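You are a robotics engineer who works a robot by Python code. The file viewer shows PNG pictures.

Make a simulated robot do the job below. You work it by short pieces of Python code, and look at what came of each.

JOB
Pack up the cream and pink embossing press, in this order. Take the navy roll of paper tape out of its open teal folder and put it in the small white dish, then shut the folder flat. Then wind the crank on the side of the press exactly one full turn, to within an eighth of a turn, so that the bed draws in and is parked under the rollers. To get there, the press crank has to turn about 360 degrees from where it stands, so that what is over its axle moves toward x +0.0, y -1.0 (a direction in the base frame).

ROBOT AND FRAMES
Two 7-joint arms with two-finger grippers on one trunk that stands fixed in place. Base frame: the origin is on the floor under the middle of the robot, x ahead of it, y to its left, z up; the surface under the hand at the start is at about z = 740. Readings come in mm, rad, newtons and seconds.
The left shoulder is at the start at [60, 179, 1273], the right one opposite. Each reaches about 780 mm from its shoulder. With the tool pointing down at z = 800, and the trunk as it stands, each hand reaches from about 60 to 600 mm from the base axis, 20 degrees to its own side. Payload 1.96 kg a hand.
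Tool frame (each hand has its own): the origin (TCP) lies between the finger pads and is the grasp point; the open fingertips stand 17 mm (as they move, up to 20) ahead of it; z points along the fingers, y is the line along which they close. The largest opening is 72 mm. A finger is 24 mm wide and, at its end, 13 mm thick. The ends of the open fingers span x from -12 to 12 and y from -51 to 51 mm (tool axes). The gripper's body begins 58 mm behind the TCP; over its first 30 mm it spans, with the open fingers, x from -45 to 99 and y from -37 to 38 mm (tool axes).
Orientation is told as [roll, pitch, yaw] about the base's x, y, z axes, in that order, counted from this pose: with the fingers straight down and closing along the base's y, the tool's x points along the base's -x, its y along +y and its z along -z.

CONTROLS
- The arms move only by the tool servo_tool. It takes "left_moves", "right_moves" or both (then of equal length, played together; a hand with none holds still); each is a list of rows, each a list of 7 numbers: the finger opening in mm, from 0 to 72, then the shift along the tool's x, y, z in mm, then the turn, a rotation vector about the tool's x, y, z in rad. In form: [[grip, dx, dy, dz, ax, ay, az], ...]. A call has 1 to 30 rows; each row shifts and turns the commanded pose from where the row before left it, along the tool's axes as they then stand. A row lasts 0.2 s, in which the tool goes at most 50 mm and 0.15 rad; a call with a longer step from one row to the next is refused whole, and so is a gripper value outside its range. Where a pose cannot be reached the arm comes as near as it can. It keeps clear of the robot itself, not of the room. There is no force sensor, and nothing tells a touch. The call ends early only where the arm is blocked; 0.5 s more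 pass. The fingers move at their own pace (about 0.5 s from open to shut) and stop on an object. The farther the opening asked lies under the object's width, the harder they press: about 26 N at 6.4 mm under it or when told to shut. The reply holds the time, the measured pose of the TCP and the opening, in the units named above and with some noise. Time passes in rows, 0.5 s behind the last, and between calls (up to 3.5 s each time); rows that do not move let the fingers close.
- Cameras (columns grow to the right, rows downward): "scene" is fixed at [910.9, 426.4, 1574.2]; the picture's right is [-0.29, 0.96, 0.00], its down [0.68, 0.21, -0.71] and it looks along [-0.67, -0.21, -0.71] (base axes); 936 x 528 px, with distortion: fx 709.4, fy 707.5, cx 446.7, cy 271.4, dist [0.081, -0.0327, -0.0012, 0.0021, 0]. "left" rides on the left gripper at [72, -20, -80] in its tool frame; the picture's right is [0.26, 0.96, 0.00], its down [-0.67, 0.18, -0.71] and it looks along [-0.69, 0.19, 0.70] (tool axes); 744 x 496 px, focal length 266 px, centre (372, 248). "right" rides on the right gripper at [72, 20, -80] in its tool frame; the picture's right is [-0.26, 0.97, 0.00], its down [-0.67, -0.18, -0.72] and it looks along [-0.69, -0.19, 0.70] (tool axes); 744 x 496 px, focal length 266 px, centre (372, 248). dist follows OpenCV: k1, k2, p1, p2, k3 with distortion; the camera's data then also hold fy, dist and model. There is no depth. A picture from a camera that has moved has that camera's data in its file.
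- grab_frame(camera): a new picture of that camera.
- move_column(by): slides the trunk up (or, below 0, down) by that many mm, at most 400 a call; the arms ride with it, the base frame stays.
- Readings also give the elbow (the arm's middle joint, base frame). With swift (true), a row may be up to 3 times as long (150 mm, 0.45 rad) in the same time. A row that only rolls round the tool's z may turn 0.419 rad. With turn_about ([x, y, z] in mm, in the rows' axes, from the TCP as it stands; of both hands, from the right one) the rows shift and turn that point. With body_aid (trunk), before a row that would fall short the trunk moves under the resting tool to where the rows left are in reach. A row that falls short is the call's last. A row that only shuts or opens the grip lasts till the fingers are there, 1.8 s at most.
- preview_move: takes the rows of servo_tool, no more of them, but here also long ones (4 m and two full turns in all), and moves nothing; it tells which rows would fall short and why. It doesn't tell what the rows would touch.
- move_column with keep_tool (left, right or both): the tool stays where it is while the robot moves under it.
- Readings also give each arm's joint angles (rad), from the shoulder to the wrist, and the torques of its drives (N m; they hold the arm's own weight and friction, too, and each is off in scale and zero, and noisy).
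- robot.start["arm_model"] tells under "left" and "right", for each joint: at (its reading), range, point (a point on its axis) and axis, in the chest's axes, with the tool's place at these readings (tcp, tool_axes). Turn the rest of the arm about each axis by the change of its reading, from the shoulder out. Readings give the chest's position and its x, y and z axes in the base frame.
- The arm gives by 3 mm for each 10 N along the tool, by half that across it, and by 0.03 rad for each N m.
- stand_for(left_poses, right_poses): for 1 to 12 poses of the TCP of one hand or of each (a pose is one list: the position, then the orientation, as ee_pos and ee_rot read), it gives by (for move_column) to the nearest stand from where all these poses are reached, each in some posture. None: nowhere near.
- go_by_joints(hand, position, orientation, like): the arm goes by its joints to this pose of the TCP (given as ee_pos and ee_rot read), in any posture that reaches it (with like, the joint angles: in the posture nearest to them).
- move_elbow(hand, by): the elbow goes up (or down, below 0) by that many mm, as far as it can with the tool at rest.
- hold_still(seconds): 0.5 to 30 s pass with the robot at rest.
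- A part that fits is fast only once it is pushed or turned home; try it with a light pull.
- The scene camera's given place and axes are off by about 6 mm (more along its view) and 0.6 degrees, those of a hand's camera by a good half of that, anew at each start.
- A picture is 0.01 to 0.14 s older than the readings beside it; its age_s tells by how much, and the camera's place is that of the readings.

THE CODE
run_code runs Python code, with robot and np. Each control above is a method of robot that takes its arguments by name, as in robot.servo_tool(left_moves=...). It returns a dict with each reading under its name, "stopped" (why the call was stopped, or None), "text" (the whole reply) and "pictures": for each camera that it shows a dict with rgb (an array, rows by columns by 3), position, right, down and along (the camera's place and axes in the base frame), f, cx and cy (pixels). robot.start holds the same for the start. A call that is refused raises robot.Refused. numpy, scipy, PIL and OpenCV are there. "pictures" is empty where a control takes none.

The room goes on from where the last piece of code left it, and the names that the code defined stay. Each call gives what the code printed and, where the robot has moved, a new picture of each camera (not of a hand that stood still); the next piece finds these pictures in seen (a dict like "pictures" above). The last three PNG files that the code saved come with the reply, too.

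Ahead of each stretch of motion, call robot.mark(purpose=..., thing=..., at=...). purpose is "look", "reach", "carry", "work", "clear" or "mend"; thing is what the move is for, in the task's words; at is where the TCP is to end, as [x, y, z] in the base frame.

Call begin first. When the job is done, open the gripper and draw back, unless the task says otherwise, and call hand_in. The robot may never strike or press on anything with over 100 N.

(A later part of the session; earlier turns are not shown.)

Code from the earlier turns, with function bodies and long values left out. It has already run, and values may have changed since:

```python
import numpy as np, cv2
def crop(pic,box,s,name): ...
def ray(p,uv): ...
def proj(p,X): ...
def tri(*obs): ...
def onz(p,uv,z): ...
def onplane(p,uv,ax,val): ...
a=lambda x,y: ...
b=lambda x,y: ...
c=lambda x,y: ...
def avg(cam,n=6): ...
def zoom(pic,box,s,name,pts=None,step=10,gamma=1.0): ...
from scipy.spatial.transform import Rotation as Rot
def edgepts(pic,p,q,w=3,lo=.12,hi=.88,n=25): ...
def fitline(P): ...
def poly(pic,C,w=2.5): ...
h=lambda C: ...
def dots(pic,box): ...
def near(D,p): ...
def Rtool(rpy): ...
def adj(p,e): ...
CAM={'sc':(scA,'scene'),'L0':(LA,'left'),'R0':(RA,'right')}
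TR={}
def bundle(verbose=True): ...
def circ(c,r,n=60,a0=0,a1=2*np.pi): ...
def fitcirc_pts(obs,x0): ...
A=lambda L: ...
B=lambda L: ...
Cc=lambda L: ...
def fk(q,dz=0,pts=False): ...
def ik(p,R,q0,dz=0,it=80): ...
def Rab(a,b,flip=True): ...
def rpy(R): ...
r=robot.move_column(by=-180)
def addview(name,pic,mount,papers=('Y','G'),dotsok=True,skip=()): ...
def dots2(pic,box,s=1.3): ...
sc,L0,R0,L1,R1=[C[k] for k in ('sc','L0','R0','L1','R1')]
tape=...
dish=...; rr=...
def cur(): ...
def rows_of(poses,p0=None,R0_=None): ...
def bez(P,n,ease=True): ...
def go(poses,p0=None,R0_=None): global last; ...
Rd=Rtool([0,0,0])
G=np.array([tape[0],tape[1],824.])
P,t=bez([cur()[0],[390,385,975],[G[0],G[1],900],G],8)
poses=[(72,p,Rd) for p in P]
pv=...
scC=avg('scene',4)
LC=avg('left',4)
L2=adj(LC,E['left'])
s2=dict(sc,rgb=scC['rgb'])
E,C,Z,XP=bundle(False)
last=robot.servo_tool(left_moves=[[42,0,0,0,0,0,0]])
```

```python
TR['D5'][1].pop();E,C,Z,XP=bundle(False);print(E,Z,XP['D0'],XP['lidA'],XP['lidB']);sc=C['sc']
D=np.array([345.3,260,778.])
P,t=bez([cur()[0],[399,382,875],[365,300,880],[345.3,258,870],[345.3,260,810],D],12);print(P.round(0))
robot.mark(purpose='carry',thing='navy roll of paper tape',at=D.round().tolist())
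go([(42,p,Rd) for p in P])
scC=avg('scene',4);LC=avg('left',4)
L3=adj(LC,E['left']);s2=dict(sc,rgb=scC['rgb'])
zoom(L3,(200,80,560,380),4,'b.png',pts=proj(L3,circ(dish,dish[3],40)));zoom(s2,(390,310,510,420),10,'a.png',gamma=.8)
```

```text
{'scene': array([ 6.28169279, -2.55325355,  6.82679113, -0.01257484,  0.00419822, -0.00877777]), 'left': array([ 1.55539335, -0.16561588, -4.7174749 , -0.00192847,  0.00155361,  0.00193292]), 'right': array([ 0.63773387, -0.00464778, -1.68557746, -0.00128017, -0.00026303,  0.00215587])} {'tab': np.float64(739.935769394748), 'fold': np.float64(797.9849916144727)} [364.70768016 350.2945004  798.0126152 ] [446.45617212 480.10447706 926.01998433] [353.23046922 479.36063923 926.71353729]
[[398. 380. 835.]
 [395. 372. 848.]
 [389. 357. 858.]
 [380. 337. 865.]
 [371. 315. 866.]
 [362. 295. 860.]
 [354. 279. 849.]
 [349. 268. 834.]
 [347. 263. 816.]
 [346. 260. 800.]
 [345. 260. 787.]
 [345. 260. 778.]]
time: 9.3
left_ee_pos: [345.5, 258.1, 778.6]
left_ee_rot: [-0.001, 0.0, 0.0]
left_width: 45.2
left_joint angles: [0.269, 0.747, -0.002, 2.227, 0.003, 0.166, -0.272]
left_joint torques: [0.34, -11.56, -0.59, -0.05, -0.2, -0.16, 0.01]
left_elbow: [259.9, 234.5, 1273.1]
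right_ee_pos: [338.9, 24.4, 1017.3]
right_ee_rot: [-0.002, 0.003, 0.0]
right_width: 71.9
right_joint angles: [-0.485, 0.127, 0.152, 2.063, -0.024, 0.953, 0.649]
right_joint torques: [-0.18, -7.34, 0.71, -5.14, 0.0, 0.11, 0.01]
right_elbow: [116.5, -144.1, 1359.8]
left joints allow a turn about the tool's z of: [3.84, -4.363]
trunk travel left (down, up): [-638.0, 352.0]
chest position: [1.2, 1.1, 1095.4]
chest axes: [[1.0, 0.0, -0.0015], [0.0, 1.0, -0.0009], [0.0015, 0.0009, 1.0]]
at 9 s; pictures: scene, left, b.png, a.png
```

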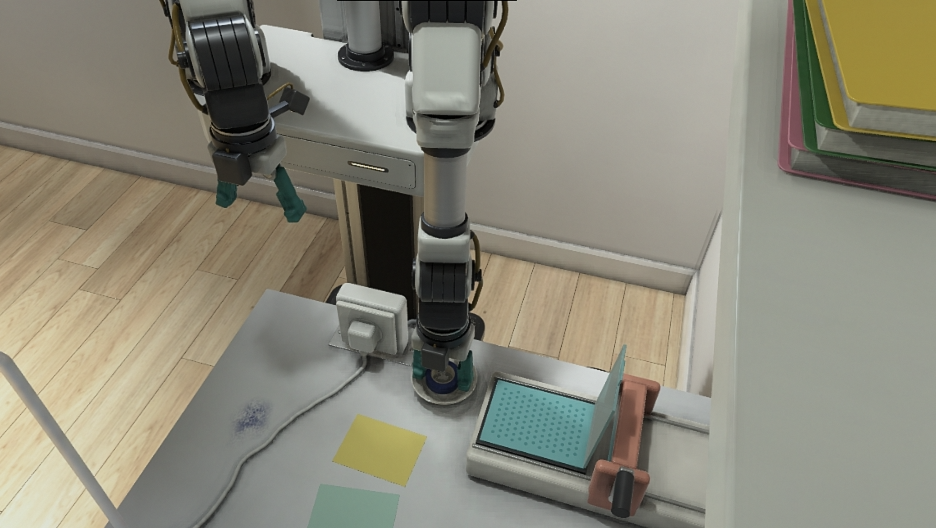

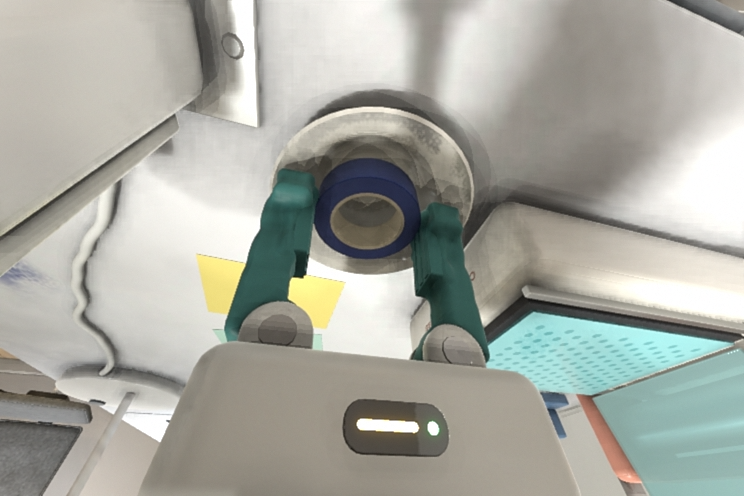

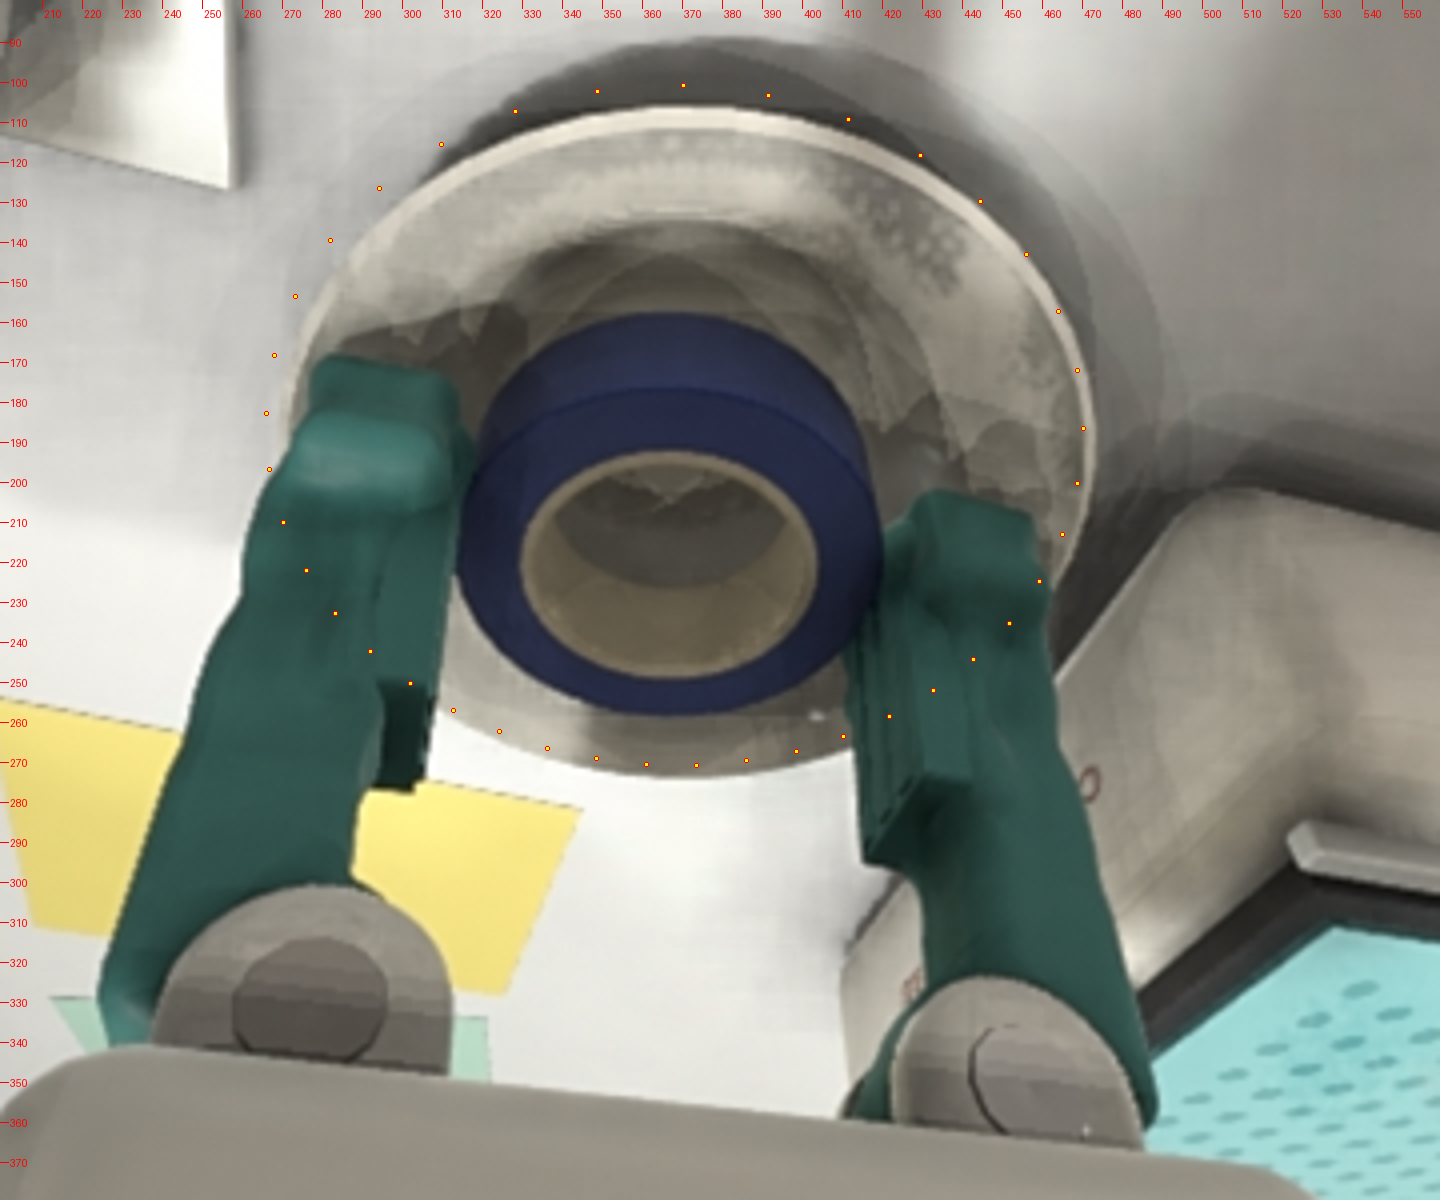

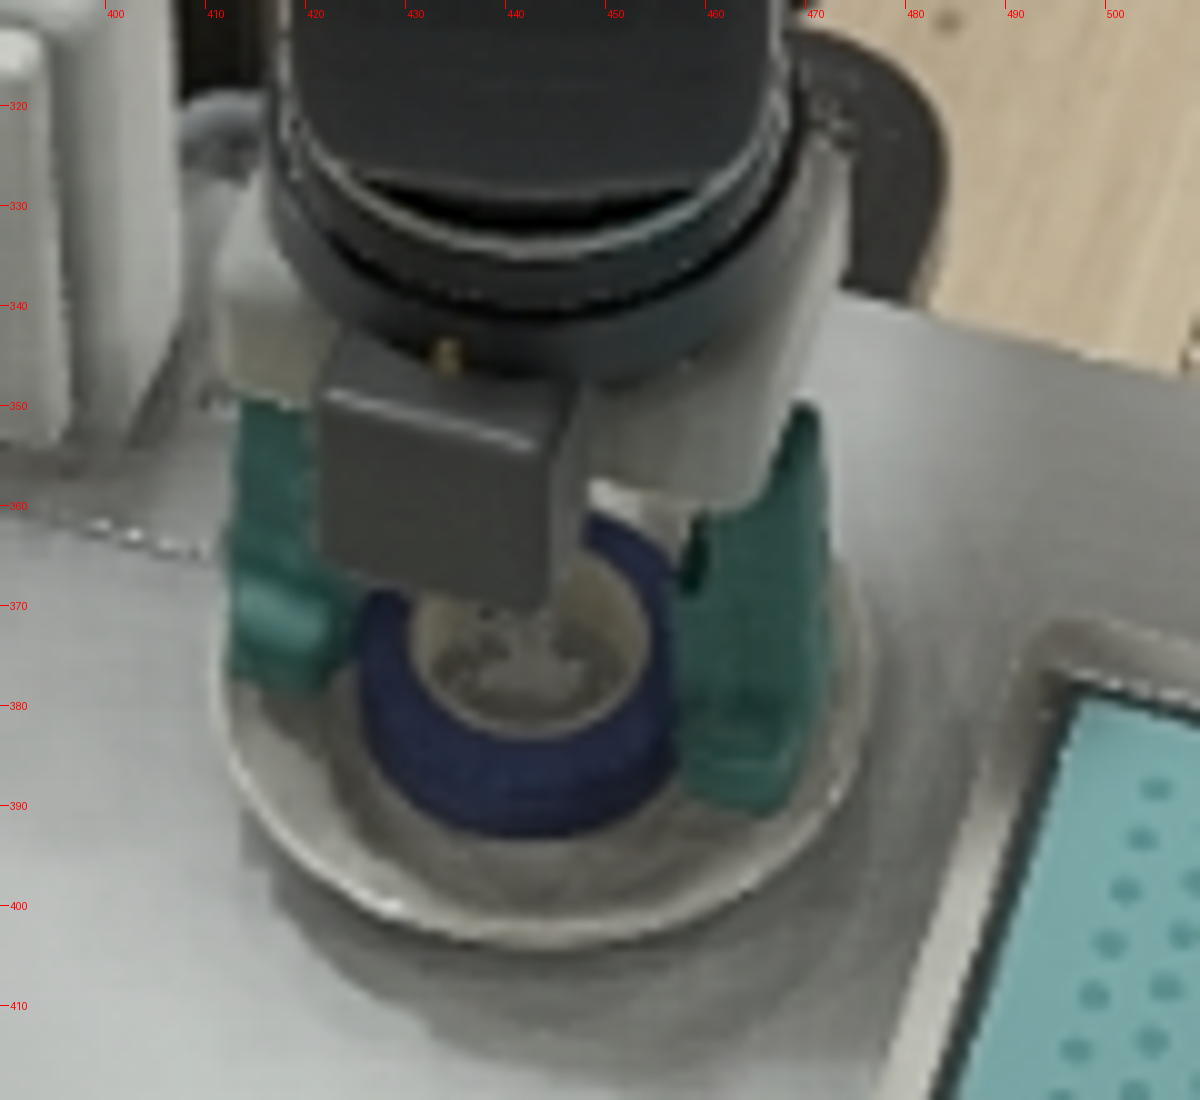

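```python
sc,L0,L1=C['sc'],C['L0'],C['L1']
print('hinge',tri(a(735,590),b(698,487)),tri(a(778,337),b(775,212),(L1,h((813,190)))))
print('tab',tri(a(897,163),b(816,468),(L1,h((856,441)))),tri(a(880,255),b(783,575),(L1,h((826,508)))))
DZ=-178.
def box(x,y,z,n=3): return np.array([[i,j,k] for i in np.linspace(*x,n) for j in np.linspace(*y,n) for k in np.linspace(*z,n)])
def gpts(w):
    o=w/2+15
    return np.r_[box((-12,12),(-o,o),(-20,20),4),box((-14,14),(-38,38),(-58,-40)),box((-45,25),(-38,38),(-100,-58),4),box((55,99),(-38,0),(-105,-62)),box((-45,45),(-45,45),(-230,-100),4)]
OBS=dict(socket=((275,365),(90,195),(740,850)),lid=((353,447),(462,484),(798,938)),body=((330,469),(320,690),(740,800)),head=((328,471),(474,535),(740,850)),handle=((478,530),(494,515),(805,885)),rhand=((235,390),(-30,80),(995,1400)),dish=((299,391),(214,306),(740,762)))
def clear(p,R,w,obs=OBS):
    X=gpts(w)@R.T+p;out={}
    for k,bx in obs.items():
        bx=np.array(bx);d=np.linalg.norm(np.maximum(np.maximum(bx[:,0]-X,X-bx[:,1]),0),axis=1);out[k]=int(d.min())
    return out
qn=np.array(last['left_joint angles'])
qs,e=ik(np.array([345,261,840.]),Rd,qn,DZ);print(qs.round(2))
for goal,a_ in (([400,470,985.],15),([400,440,985.],15)):
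  for j3 in (0.0,0.3):
    qg,e=ik(np.array(goal),Rab(a_,0),[.6,.7,j3,1.6,2.4,-.7,0],DZ);print(goal,qg.round(2),e)
    for s in np.linspace(0,1,9):
        p,R=fk(qs+(qg-qs)*s,DZ);print('  ',p.round(0),R[:,2].round(2),R[:,0].round(2),clear(p,R,26))
```

```text
hinge (array([446.5, 465.3, 799.8]), [0.3, 0.3]) (array([353.2, 465.7, 799.2]), [1.7, 0.6, 1.1])
tab (array([383.9, 480.1, 935.2]), [0.7, 1.2, 1.2]) (array([415.3, 481.1, 934.5]), [1.0, 0.9, 1.0])
[ 0.28  0.52  0.    2.3  -0.    0.33 -0.28]
[400, 470, 985.0] [ 0.81  0.45  0.22  1.77  2.71 -0.83 -0.34] 0.0020466163310857155
   [345. 261. 840.] [ 0. -0. -1.] [-1. -0. -0.] {'socket': 37, 'lid': 156, 'body': 36, 'head': 177, 'handle': 214, 'rhand': 135, 'dish': 57}
   [404. 278. 858.] [ 0.24  0.   -0.97] [-0.91 -0.35 -0.22] {'socket': 50, 'lid': 127, 'body': 38, 'head': 160, 'handle': 178, 'rhand': 138, 'dish': 71}
   [451. 317. 885.] [ 0.42  0.11 -0.9 ] [-0.65 -0.66 -0.38] {'socket': 67, 'lid': 94, 'body': 56, 'head': 127, 'handle': 147, 'rhand': 139, 'dish': 106}
   [477. 368. 915.] [ 0.5   0.28 -0.82] [-0.28 -0.85 -0.45] {'socket': 114, 'lid': 63, 'body': 83, 'head': 89, 'handle': 98, 'rhand': 164, 'dish': 156}
   [479. 420. 942.] [ 0.46  0.45 -0.76] [ 0.14 -0.89 -0.44] {'socket': 174, 'lid': 24, 'body': 108, 'head': 76, 'handle': 64, 'rhand': 194, 'dish': 198}
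   [462. 462. 962.] [ 0.34  0.56 -0.76] [ 0.51 -0.79 -0.35] {'socket': 225, 'lid': 0, 'body': 127, 'head': 79, 'handle': 62, 'rhand': 206, 'dish': 231}
   [435. 485. 973.] [ 0.18  0.57 -0.8 ] [ 0.79 -0.57 -0.22] {'socket': 254, 'lid': 0, 'body': 138, 'head': 88, 'handle': 73, 'rhand': 222, 'dish': 246}
   [411. 487. 978.] [ 0.05  0.46 -0.89] [ 0.95 -0.29 -0.1 ] {'socket': 281, 'lid': 8, 'body': 146, 'head': 96, 'handle': 90, 'rhand': 252, 'dish': 247}
   [400. 470. 985.] [ 0.    0.26 -0.97] [ 1. -0.  0.] {'socket': 276, 'lid': 24, 'body': 158, 'head': 111, 'handle': 106, 'rhand': 287, 'dish': 242}
[400, 470, 985.0] [ 0.93  0.47  0.37  1.77  2.62 -0.85 -0.28] 0.0024942772791973766
   [345. 261. 840.] [ 0. -0. -1.] [-1. -0. -0.] {'socket': 37, 'lid': 156, 'body': 36, 'head': 177, 'handle': 214, 'rhand': 135, 'dish': 57}
   [405. 276. 857.] [ 0.24 -0.   -0.97] [-0.91 -0.35 -0.22] {'socket': 49, 'lid': 129, 'body': 39, 'head': 161, 'handle': 179, 'rhand': 137, 'dish': 70}
   [453. 313. 884.] [ 0.43  0.1  -0.9 ] [-0.65 -0.66 -0.38] {'socket': 65, 'lid': 96, 'body': 55, 'head': 131, 'handle': 148, 'rhand': 137, 'dish': 105}
   [480. 363. 914.] [ 0.51  0.26 -0.82] [-0.28 -0.85 -0.44] {'socket': 112, 'lid': 65, 'body': 82, 'head': 93, 'handle': 103, 'rhand': 160, 'dish': 154}
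   [483. 415. 941.] [ 0.48  0.43 -0.76] [ 0.13 -0.9  -0.42] {'socket': 173, 'lid': 31, 'body': 107, 'head': 76, 'handle': 66, 'rhand': 192, 'dish': 198}
   [466. 457. 961.] [ 0.36  0.54 -0.76] [ 0.51 -0.8  -0.33] {'socket': 223, 'lid': 0, 'body': 125, 'head': 79, 'handle': 61, 'rhand': 204, 'dish': 228}
   [440. 482. 972.] [ 0.2   0.56 -0.8 ] [ 0.79 -0.58 -0.2 ] {'socket': 253, 'lid': 0, 'body': 137, 'head': 87, 'handle': 70, 'rhand': 221, 'dish': 244}
   [414. 485. 978.] [ 0.06  0.46 -0.89] [ 0.95 -0.29 -0.08] {'socket': 281, 'lid': 8, 'body': 146, 'head': 96, 'handle': 88, 'rhand': 252, 'dish': 246}
   [400. 470. 985.] [ 0.    0.26 -0.97] [ 1. -0.  0.] {'socket': 276, 'lid': 24, 'body': 158, 'head': 111, 'handle': 106, 'rhand': 287, 'dish': 242}
[400, 440, 985.0] [ 0.75  0.4   0.22  1.85  2.71 -0.81 -0.27] 0.00253302843509573
   [345. 261. 840.] [ 0. -0. -1.] [-1. -0. -0.] {'socket': 37, 'lid': 156, 'body': 36, 'head': 177, 'handle': 214, 'rhand': 135, 'dish': 57}
   [402. 275. 858.] [ 0.23 -0.   -0.97] [-0.91 -0.36 -0.22] {'socket': 50, 'lid': 130, 'body': 40, 'head': 163, 'handle': 182, 'rhand': 135, 'dish': 71}
   [448. 309. 885.] [ 0.41  0.1  -0.9 ] [-0.65 -0.66 -0.37] {'socket': 64, 'lid': 101, 'body': 56, 'head': 135, 'handle': 154, 'rhand': 132, 'dish': 103}
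   [473. 355. 915.] [ 0.5   0.26 -0.83] [-0.28 -0.85 -0.44] {'socket': 106, 'lid': 73, 'body': 83, 'head': 100, 'handle': 112, 'rhand': 151, 'dish': 149}
   [476. 403. 942.] [ 0.47  0.42 -0.77] [ 0.13 -0.9  -0.41] {'socket': 164, 'lid': 39, 'body': 108, 'head': 84, 'handle': 79, 'rhand': 181, 'dish': 189}
   [460. 440. 961.] [ 0.35  0.54 -0.77] [ 0.51 -0.8  -0.32] {'socket': 212, 'lid': 8, 'body': 126, 'head': 86, 'handle': 73, 'rhand': 189, 'dish': 217}
   [435. 461. 973.] [ 0.2   0.55 -0.81] [ 0.79 -0.58 -0.2 ] {'socket': 239, 'lid': 5, 'body': 138, 'head': 92, 'handle': 80, 'rhand': 201, 'dish': 230}
   [412. 460. 978.] [ 0.06  0.45 -0.89] [ 0.95 -0.3  -0.08] {'socket': 260, 'lid': 17, 'body': 146, 'head': 101, 'handle': 95, 'rhand': 227, 'dish': 230}
   [400. 440. 985.] [ 0.    0.26 -0.97] [ 1. -0.  0.] {'socket': 249, 'lid': 31, 'body': 158, 'head': 119, 'handle': 112, 'rhand': 257, 'dish': 226}
[400, 440, 985.0] [ 0.88  0.41  0.38  1.85  2.63 -0.83 -0.21] 0.002060763640675704
   [345. 261. 840.] [ 0. -0. -1.] [-1. -0. -0.] {'socket': 37, 'lid': 156, 'body': 36, 'head': 177, 'handle': 214, 'rhand': 135, 'dish': 57}
   [403. 273. 858.] [ 0.24 -0.01 -0.97] [-0.91 -0.36 -0.22] {'socket': 50, 'lid': 132, 'body': 41, 'head': 164, 'handle': 183, 'rhand': 134, 'dish': 70}
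   [449. 305. 884.] [ 0.42  0.09 -0.9 ] [-0.65 -0.66 -0.37] {'socket': 63, 'lid': 103, 'body': 55, 'head': 138, 'handle': 155, 'rhand': 130, 'dish': 102}
   [475. 351. 914.] [ 0.51  0.24 -0.83] [-0.28 -0.86 -0.43] {'socket': 104, 'lid': 75, 'body': 82, 'head': 104, 'handle': 116, 'rhand': 148, 'dish': 147}
   [479. 398. 941.] [ 0.48  0.41 -0.77] [ 0.13 -0.91 -0.4 ] {'socket': 164, 'lid': 45, 'body': 106, 'head': 85, 'handle': 82, 'rhand': 180, 'dish': 187}
   [464. 436. 960.] [ 0.37  0.52 -0.77] [ 0.5  -0.81 -0.3 ] {'socket': 210, 'lid': 13, 'body': 125, 'head': 86, 'handle': 73, 'rhand': 187, 'dish': 214}
   [439. 458. 972.] [ 0.22  0.54 -0.81] [ 0.79 -0.59 -0.18] {'socket': 238, 'lid': 4, 'body': 137, 'head': 92, 'handle': 79, 'rhand': 199, 'dish': 228}
   [415. 459. 978.] [ 0.08  0.45 -0.89] [ 0.95 -0.3  -0.07] {'socket': 259, 'lid': 17, 'body': 146, 'head': 101, 'handle': 94, 'rhand': 226, 'dish': 229}
   [400. 440. 985.] [ 0.    0.26 -0.97] [ 1. -0.  0.] {'socket': 249, 'lid': 31, 'body': 158, 'head': 119, 'handle': 112, 'rhand': 257, 'dish': 226}
at 9 s; pictures: none, as the robot has not moved
```

```python
robot.mark(purpose='carry',thing='navy roll of paper tape',at=[346,261,776])
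go([(42,[345.8,260.8,775.8],Rd),(42,[345.8,260.8,775.8],Rd)])
robot.mark(purpose='clear',thing='navy roll of paper tape',at=[355,275,868])
p=cur()[0]
rows=[[51,0,0,0,0,0,0]]+rows_of([(51,p+[0,0,10],Rd),(51,p+[0,0,30],Rd),(30,p+[2,3,55],Rd),(30,p+[6,8,78],Rd),(30,p+[9,14,92],Rd)])
last=robot.servo_tool(left_moves=rows);print(last['text'])
```

```text
time: 9.8
left_ee_pos: [347.2, 260.5, 775.8]
left_ee_rot: [-0.001, 0.0, 0.0]
left_width: 45.2
left_joint angles: [0.276, 0.757, -0.002, 2.218, 0.0, 0.164, -0.278]
left_joint torques: [-0.16, -11.31, -0.42, -0.51, -0.11, -0.13, 0.05]
left_elbow: [265.6, 236.3, 1265.7]
right_ee_pos: [338.9, 24.5, 1017.3]
right_ee_rot: [-0.002, 0.003, 0.0]
right_width: 71.9
right_joint angles: [-0.485, 0.129, 0.152, 2.063, -0.024, 0.953, 0.649]
right_joint torques: [-0.08, -7.65, 0.61, -4.94, 0.02, 0.08, -0.02]
right_elbow: [116.5, -144.1, 1359.8]
left joints allow a turn about the tool's z of: [3.84, -4.363]
trunk travel left (down, up): [-638.0, 352.0]
chest position: [1.1, 1.2, 1095.4]
chest axes: [[1.0, 0.0, -0.0015], [0.0, 1.0, -0.0009], [0.0015, 0.0009, 1.0]]
time: 11.7
left_ee_pos: [355.7, 273.6, 869.1]
left_ee_rot: [0.002, -0.001, 0.001]
left_width: 29.7
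left_joint angles: [0.302, 0.435, -0.007, 2.269, -0.002, 0.435, -0.305]
left_joint torques: [0.0, -9.35, -0.32, -2.57, -0.21, -0.09, 0.04]
left_elbow: [198.9, 220.9, 1326.8]
right_ee_pos: [339.0, 24.3, 1017.3]
right_ee_rot: [-0.002, 0.003, 0.0]
right_width: 71.9
right_joint angles: [-0.485, 0.131, 0.152, 2.061, -0.024, 0.955, 0.649]
right_joint torques: [-0.01, -7.6, 0.61, -5.26, 0.0, 0.09, 0.01]
right_elbow: [117.2, -141.4, 1358.4]
left joints allow a turn about the tool's z of: [3.665, -4.189]
trunk travel left (down, up): [-638.0, 352.0]
chest position: [0.8, 1.1, 1095.4]
chest axes: [[1.0, 0.0, -0.0012], [0.0, 1.0, -0.0008], [0.0012, 0.0008, 1.0]]
at 12 s; pictures: scene, left
```

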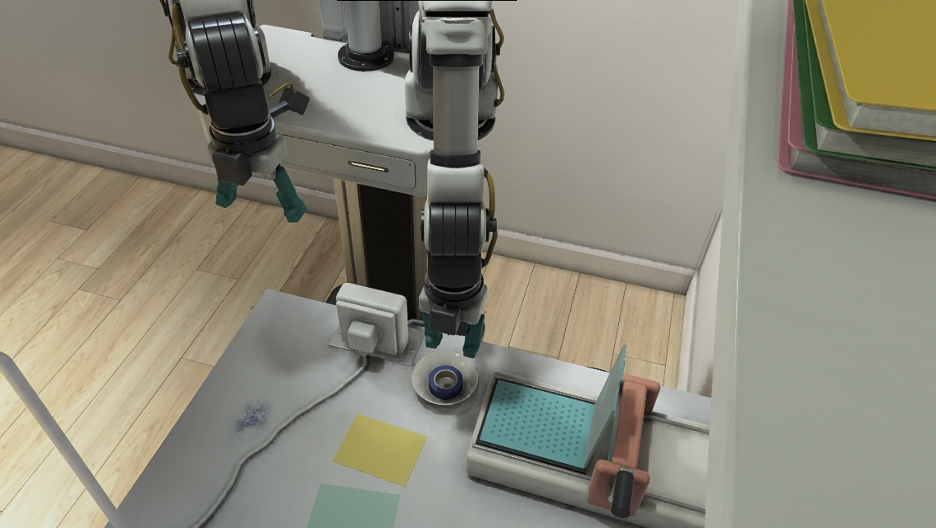

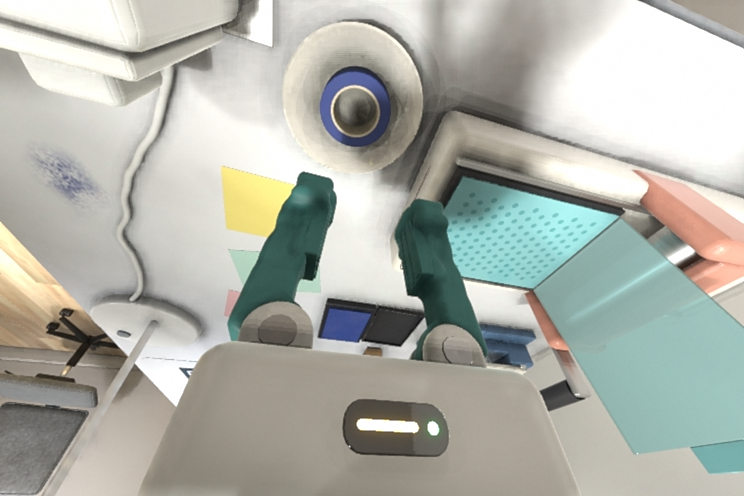

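```python
LD=avg('left',5)
CAM['L4']=(LD,'left');pc=adj(LD,E['left'])
box_=proj(pc,[[354,337,799],[354,460,799],[445,460,799],[445,337,799]]);Dd=dots2(LD,box_,1.2)
for n in ('D0','D2','D3','D4','D6'):
    uv=proj(pc,XP[n])[0];f=near(Dd,uv);print(n,uv.round(1),(f-uv).round(1))
    if np.linalg.norm(f-uv)<2.2: TR[n][1].append(('L4',f,.4))
print(proj(pc,[XP[k] for k in ('Y0','Y3','lidA','G0','G2')]))
zoom(pc,(500,270,744,496),6,'a.png');zoom(pc,(400,140,744,320),4,'b.png',pts=Dd);zoom(pc,(200,150,440,360),5,'c.png',pts=proj(pc,[XP[k] for k in ('Y0','Y3','ink1','G0','G2')]))
```

```text
D0 [470.5 195.8] [ 1.2 -1.1]
D2 [590.7 224.4] [ 1.7 -0.4]
D3 [531.4 276.9] [ 1.  -0.1]
D4 [520.7 278.2] [ 1.  -0.3]
D6 [533.8 210.9] [ 1.5 -0.8]
[[220.1780797  165.92289645]
 [225.83515299 229.04939841]
 [632.81625389 450.82406853]
 [227.55892083 249.29221595]
 [320.55931652 292.8679705 ]]
at 12 s; pictures: a.png, b.png, c.png
```

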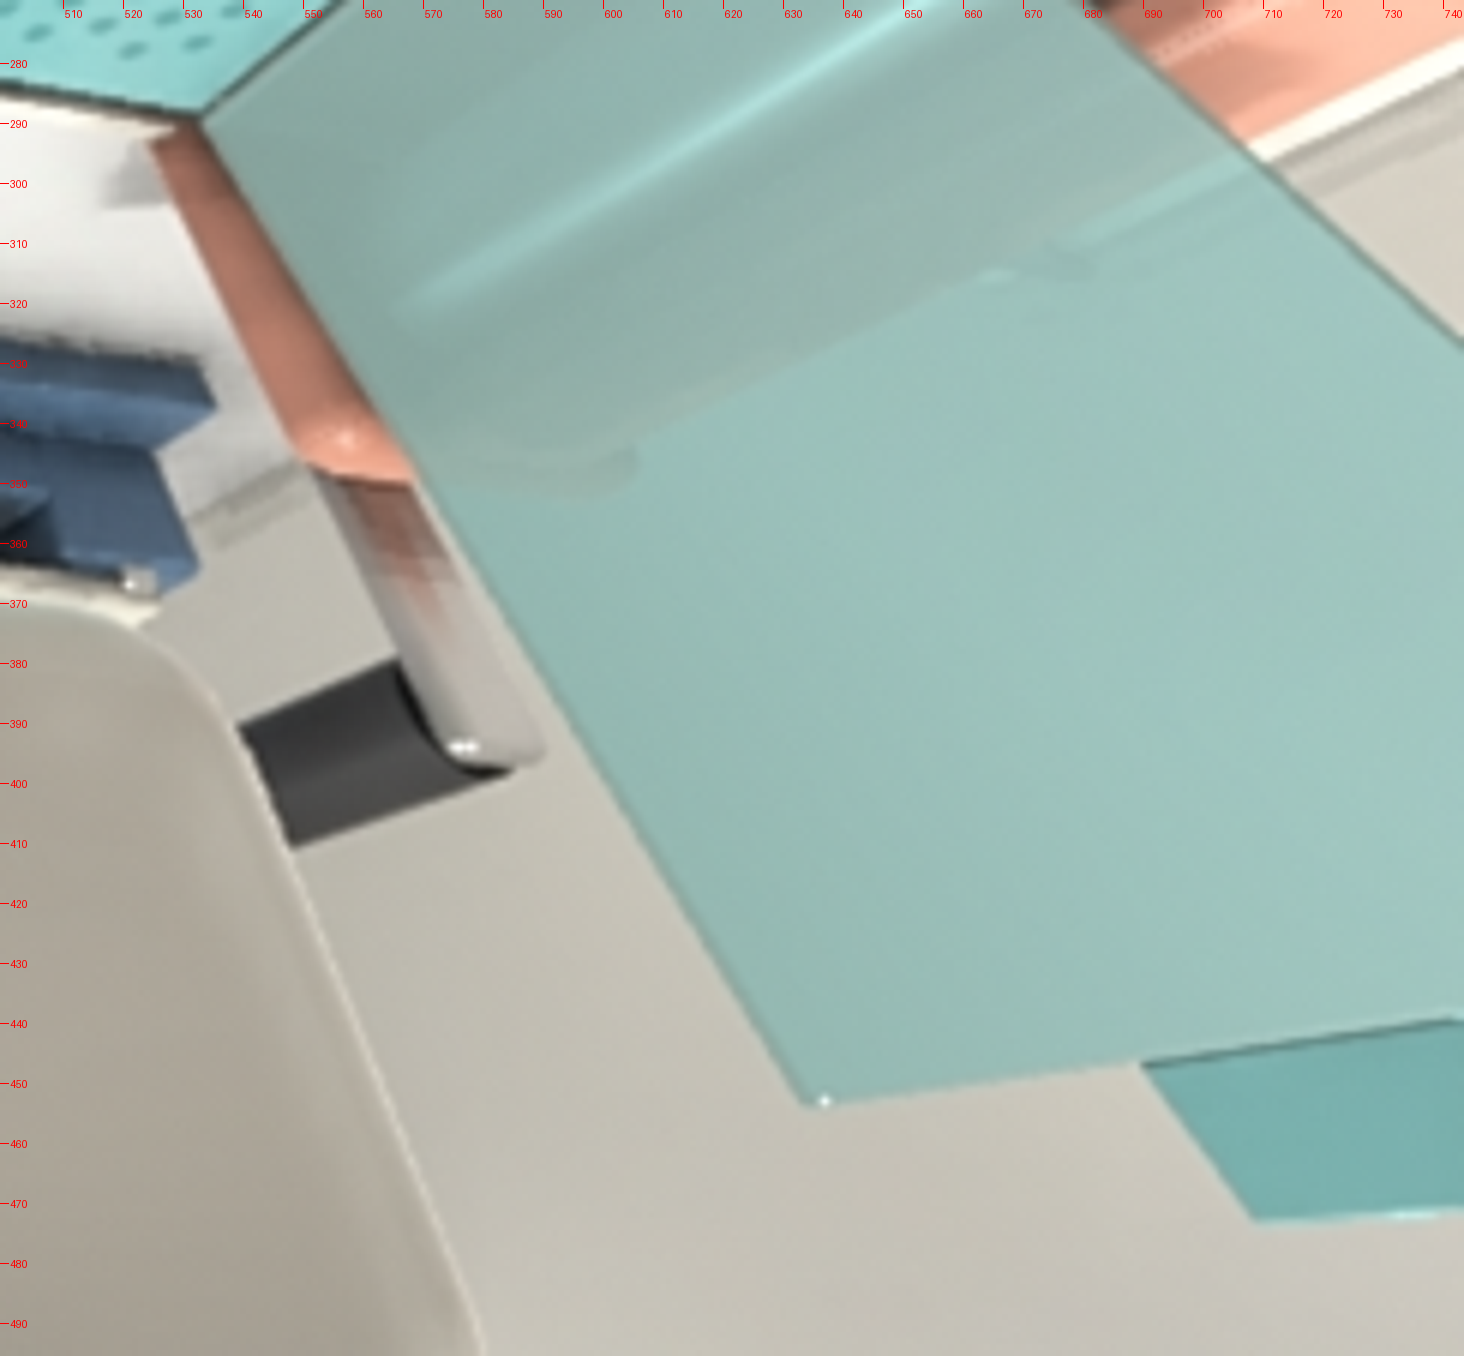

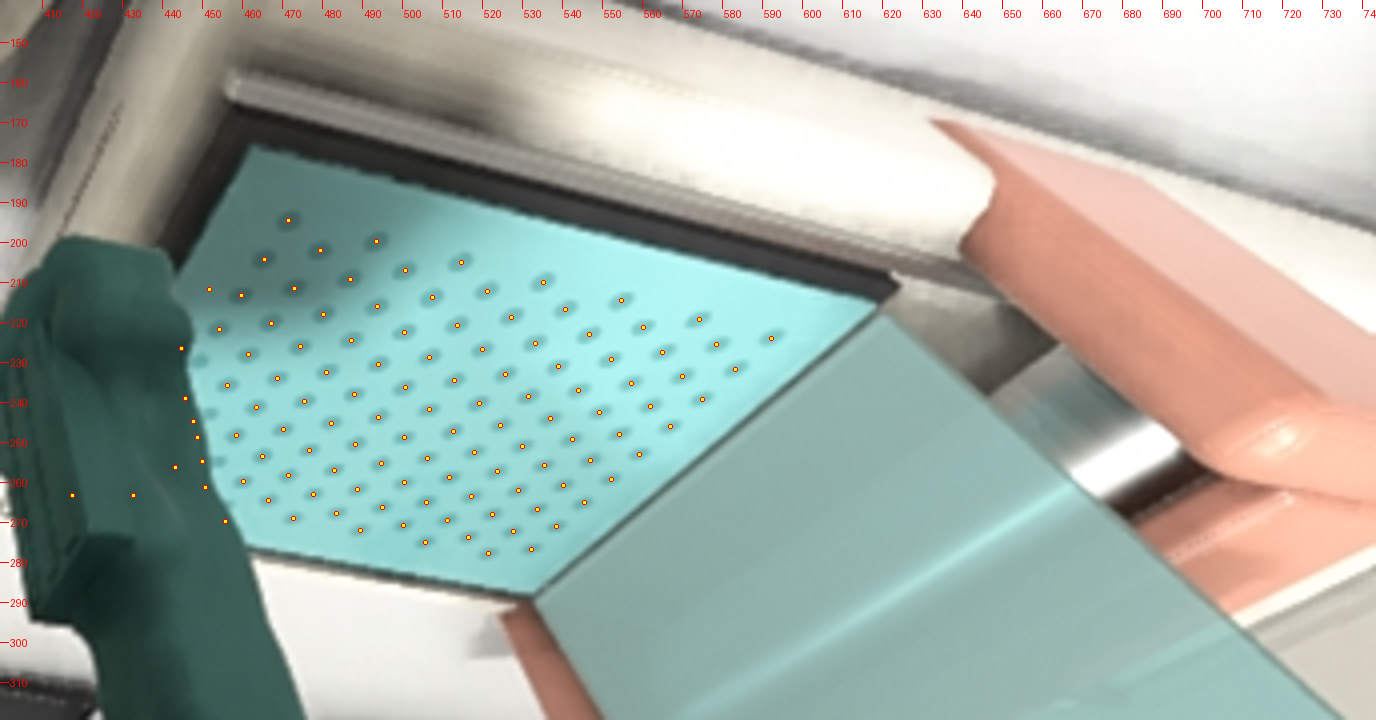

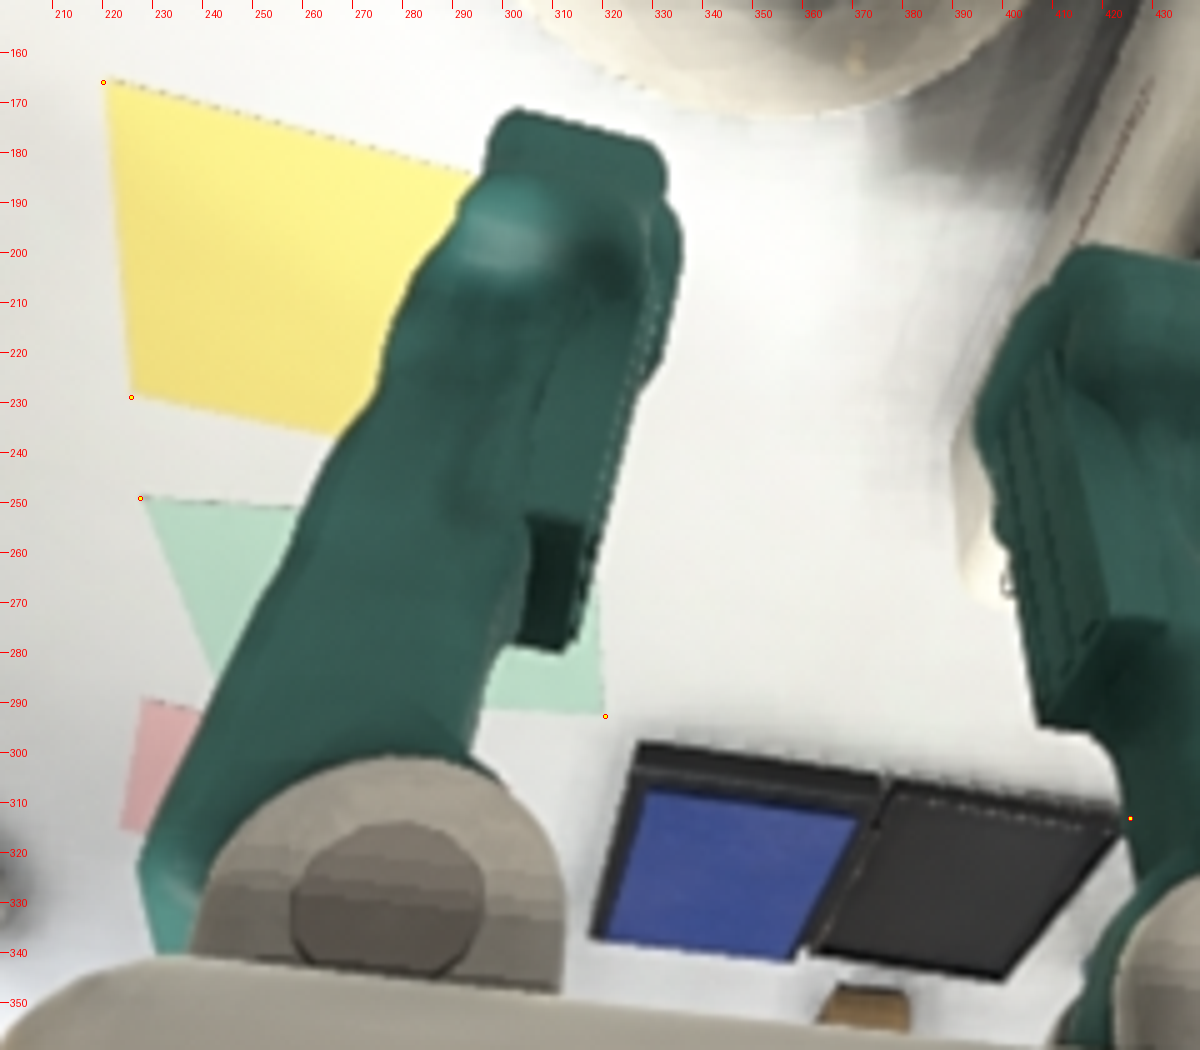

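```python
TR['Y0'][1].append(('L4',(220.5,164.7),.7));TR['Y3'][1].append(('L4',(226,228.3),.7));TR['G0'][1].append(('L4',(227.7,248.5),.7));TR['G2'][1].append(('L4',(320.7,292.5),.7))
TR['lidA'][1].append(('L4',(633.5,453.5),1.))
E,C,Z,XP=bundle(False);print(E['left'],Z,XP['D0'],XP['lidA'],XP['lidB'])
sc,L0,L1,L4=C['sc'],C['L0'],C['L1'],C['L4']
print('hinge',tri(a(735,590),b(698,487),(L4,(533,289))),tri(a(778,337),b(775,212),(L4,(619.5,216.5))))
print('tab',tri(a(880,255),b(783,575),(L4,(708.5,473))), onplane(L4,(708.5,473),1,481),onplane(L4,(690,447),1,480.5))
print('crank top',tri((sc,(626,469.5)),(L0,(393,173)),(L4,(582,396))))
for uv in ((539.5,390),(566,379),(548,411),(585,398)): print(onplane(L4,uv,1,505.5))
qs=np.array(last['left_joint angles'])
for goal,a_ in (([400,400,985.],18),):
    qg,e=ik(np.array(goal),Rab(a_,0),[.6,.7,.25,1.6,2.4,-.7,0],DZ);print(goal,qg.round(2),e)
    for s in np.linspace(0,1,11):
        p,R=fk(qs+(qg-qs)*s,DZ);print('  ',p.round(0),R[:,2].round(2),R[:,0].round(2),clear(p,R,30))
HY,HZ=465.8,800.5
def lidpose(phi,a_,r=127,zt=10):
    f=np.radians(phi);R=Rab(a_,0);return np.array([400,HY-r*np.cos(f),HZ+r*np.sin(f)])-R[:,2]*zt,R
q=qg
for phi in np.linspace(96.5,11,8):
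    a_=18+(96.5-phi)/85.5*28;p,R=lidpose(phi,a_);q,e=ik(p,R,q,DZ);print(round(phi),round(a_),p.round(0),q.round(2),round(e,1))
print(rpy(Rab(18,0)))
```

```text
[ 1.62341506  0.12769335 -4.33077495 -0.00141842  0.00027896  0.00243094] {'tab': np.float64(739.8208034566019), 'fold': np.float64(797.9517997805539)} [364.74449808 350.3411718  797.93873618] [446.99200417 479.79773265 926.44718055] [353.51193731 479.38712215 926.78981654]
hinge (array([446.7, 465.2, 799.3]), [0.4, 0.2, 0.2]) (array([353.2, 465.3, 798.7]), [1.1, 1.1, 0.1])
tab (array([415.7, 480.8, 937.7]), [1.9, 0.5, 1.6]) [414.6 481.  939. ] [414.7 480.5 927.6]
crank top (array([483.5, 504.6, 881.3]), [0.6, 0.8, 0.5])
[528.1 505.5 864.4]
[492.1 505.5 864.8]
[528.1 505.5 883.7]
[482.7 505.5 883.5]
[400, 400, 985.0] [ 0.73  0.33  0.32  1.96  2.59 -0.8  -0.06] 0.0059516212222661125
   [355. 273. 869.] [ 0.  0. -1.] [-1. -0. -0.] {'socket': 47, 'lid': 148, 'body': 52, 'head': 171, 'handle': 204, 'rhand': 146, 'dish': 87}
   [398. 273. 881.] [ 0.19 -0.03 -0.98] [-0.94 -0.28 -0.18] {'socket': 57, 'lid': 138, 'body': 61, 'head': 170, 'handle': 189, 'rhand': 133, 'dish': 95}
   [437. 286. 900.] [ 0.37  0.01 -0.93] [-0.78 -0.54 -0.31] {'socket': 82, 'lid': 122, 'body': 73, 'head': 159, 'handle': 176, 'rhand': 121, 'dish': 113}
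   [466. 309. 921.] [ 0.49  0.1  -0.87] [-0.53 -0.76 -0.38] {'socket': 94, 'lid': 106, 'body': 89, 'head': 142, 'handle': 155, 'rhand': 120, 'dish': 141}
   [483. 340. 943.] [ 0.55  0.22 -0.81] [-0.22 -0.89 -0.4 ] {'socket': 127, 'lid': 95, 'body': 108, 'head': 127, 'handle': 131, 'rhand': 140, 'dish': 169}
   [486. 372. 961.] [ 0.54  0.35 -0.76] [ 0.1  -0.93 -0.36] {'socket': 169, 'lid': 72, 'body': 125, 'head': 116, 'handle': 112, 'rhand': 164, 'dish': 194}
   [477. 399. 975.] [ 0.47  0.46 -0.75] [ 0.41 -0.87 -0.28] {'socket': 200, 'lid': 49, 'body': 138, 'head': 112, 'handle': 101, 'rhand': 165, 'dish': 211}
   [460. 419. 982.] [ 0.36  0.53 -0.77] [ 0.67 -0.72 -0.18] {'socket': 218, 'lid': 38, 'body': 146, 'head': 112, 'handle': 101, 'rhand': 164, 'dish': 219}
   [438. 426. 985.] [ 0.22  0.52 -0.82] [ 0.86 -0.5  -0.09] {'socket': 235, 'lid': 36, 'body': 150, 'head': 114, 'handle': 106, 'rhand': 172, 'dish': 220}
   [416. 419. 984.] [ 0.1   0.45 -0.89] [ 0.97 -0.25 -0.02] {'socket': 234, 'lid': 40, 'body': 152, 'head': 123, 'handle': 112, 'rhand': 189, 'dish': 214}
   [400. 400. 985.] [ 0.    0.31 -0.95] [ 1. -0.  0.] {'socket': 212, 'lid': 46, 'body': 156, 'head': 131, 'handle': 126, 'rhand': 206, 'dish': 207}
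96 18 [400. 477. 936.] [ 0.82  0.56  0.25  1.8   2.53 -0.7  -0.16] 0.0
84 22 [400. 449. 936.] [ 0.7   0.5   0.19  1.91  2.42 -0.67  0.02] 0.0
72 26 [400. 422. 930.] [ 0.57  0.47  0.14  1.99  2.3  -0.65  0.23] 0.0
60 30 [400. 397. 919.] [ 0.43  0.48  0.09  2.05  2.16 -0.65  0.45] 0.0
48 34 [400. 375. 903.] [ 0.31  0.53  0.05  2.09  2.04 -0.68  0.67] 0.0
35 38 [400. 356. 882.] [ 0.2   0.6   0.01  2.1   1.93 -0.71  0.87] 0.0
23 42 [400. 342. 858.] [ 0.11  0.7  -0.01  2.08  1.85 -0.76  1.05] 0.0
11 46 [400. 334. 832.] [ 0.03  0.82 -0.03  2.04  1.79 -0.81  1.18] 0.0
[-0.31415927  0.          3.14159265]
at 12 s; pictures: none, as the robot has not moved
```

```python
robot.mark(purpose='reach',thing='teal folder',at=[400,477,936])
last=robot.go_by_joints(hand='left',position=[400,400,985],orientation=rpy(Rab(18,0)).tolist(),like=qg.tolist());print(last['text'])
```

```text
time: 14.7
left_ee_pos: [401.7, 399.2, 985.7]
left_ee_rot: [-0.315, 0.002, 3.141]
left_width: 29.7
left_joint angles: [0.717, 0.318, 0.305, 1.967, 2.602, -0.803, -0.066]
left_joint torques: [-0.09, -10.32, 0.38, -4.33, -0.42, -0.13, 0.02]
left_elbow: [155.2, 248.9, 1339.0]
right_ee_pos: [339.0, 25.0, 1017.3]
right_ee_rot: [-0.002, 0.003, 0.0]
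right_width: 71.9
right_joint angles: [-0.485, 0.126, 0.152, 2.056, -0.024, 0.963, 0.649]
right_joint torques: [-0.04, -7.79, 0.61, -5.16, 0.0, 0.09, -0.03]
right_elbow: [118.0, -141.2, 1353.1]
trunk travel left (down, up): [-638.0, 352.0]
chest position: [1.8, 1.0, 1092.9]
chest axes: [[1.0, 0.0, -0.0012], [0.0, 1.0, -0.001], [0.0012, 0.001, 1.0]]
at 15 s; pictures: scene, left
```

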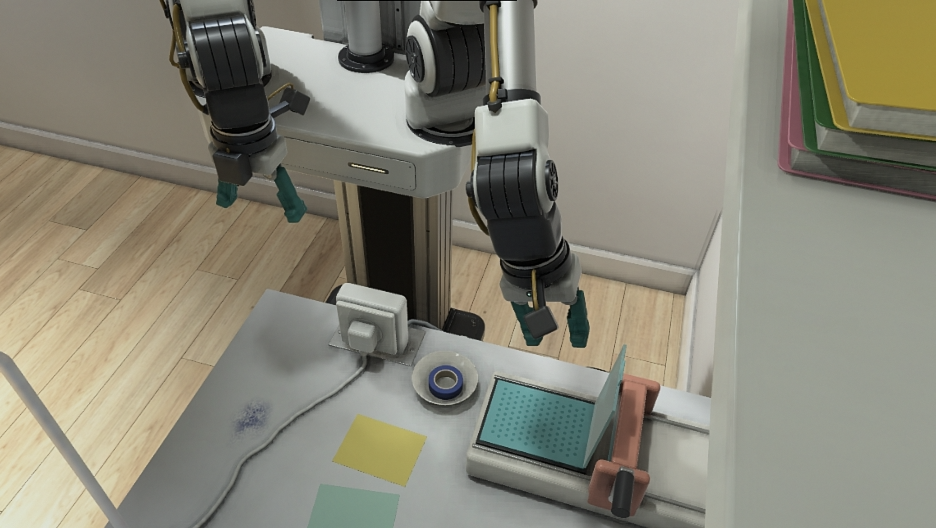

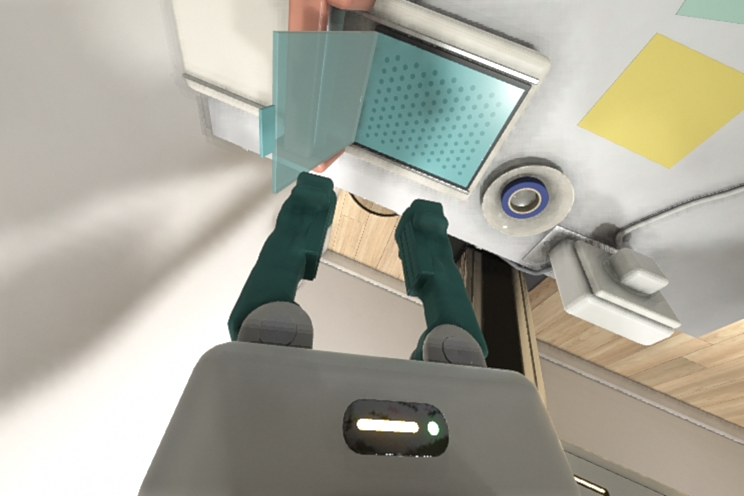

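```python
LE=avg('left',5);pc=adj(LE,E['left'])
pts=proj(pc,[XP['lidA'],XP['lidB'],[415,481,938],[385,481,938],[446.7,465.2,799.3],XP['F3'],XP['Y0'],XP['Y1'],XP['D0'],XP['D1'],XP['D2'],XP['D3']]);print(pts.round(1))
zoom(pc,(240,10,560,220),5,'a.png',pts=pts)
R18=Rab(18,0);pl,_=lidpose(96.5,18)
P,t=bez([cur()[0],[400,445,990],pl-R18[:,2]*45,pl],7);print(P.round(0))
appr=[(30,p,R18) for p in P]
for p in P: print(clear(p,R18,30)['lid'],end=' ')
arc=[]
for s in (np.linspace(0,1,17)[1:]):
    s=.5*s+.5*(3*s*s-2*s**3);phi=96.5-85.5*s;arc.append((24,*lidpose(phi,18+28*s)))
print(robot.preview_move(left_moves=rows_of(appr+arc+[(24,arc[-1][1]+[0,-25,0],arc[-1][2])]))['text'])
```

```text
[[276.3  31.8]
 [274.9 193.5]
 [261.2 106.9]
 [262.5 158.7]
 [379.1  33.2]
 [526.7  89.6]
 [671.3 168.6]
 [578.1 124.7]
 [460.8 173.2]
 [499.7 104.2]
 [368.3 135.5]
 [387.9  60.1]]
[[401. 412. 987.]
 [401. 428. 986.]
 [400. 443. 982.]
 [400. 456. 974.]
 [400. 466. 962.]
 [400. 473. 948.]
 [400. 477. 936.]]
41 36 28 16 1 0 0 every row is in reach
at 15 s; pictures: scene, a.png
```

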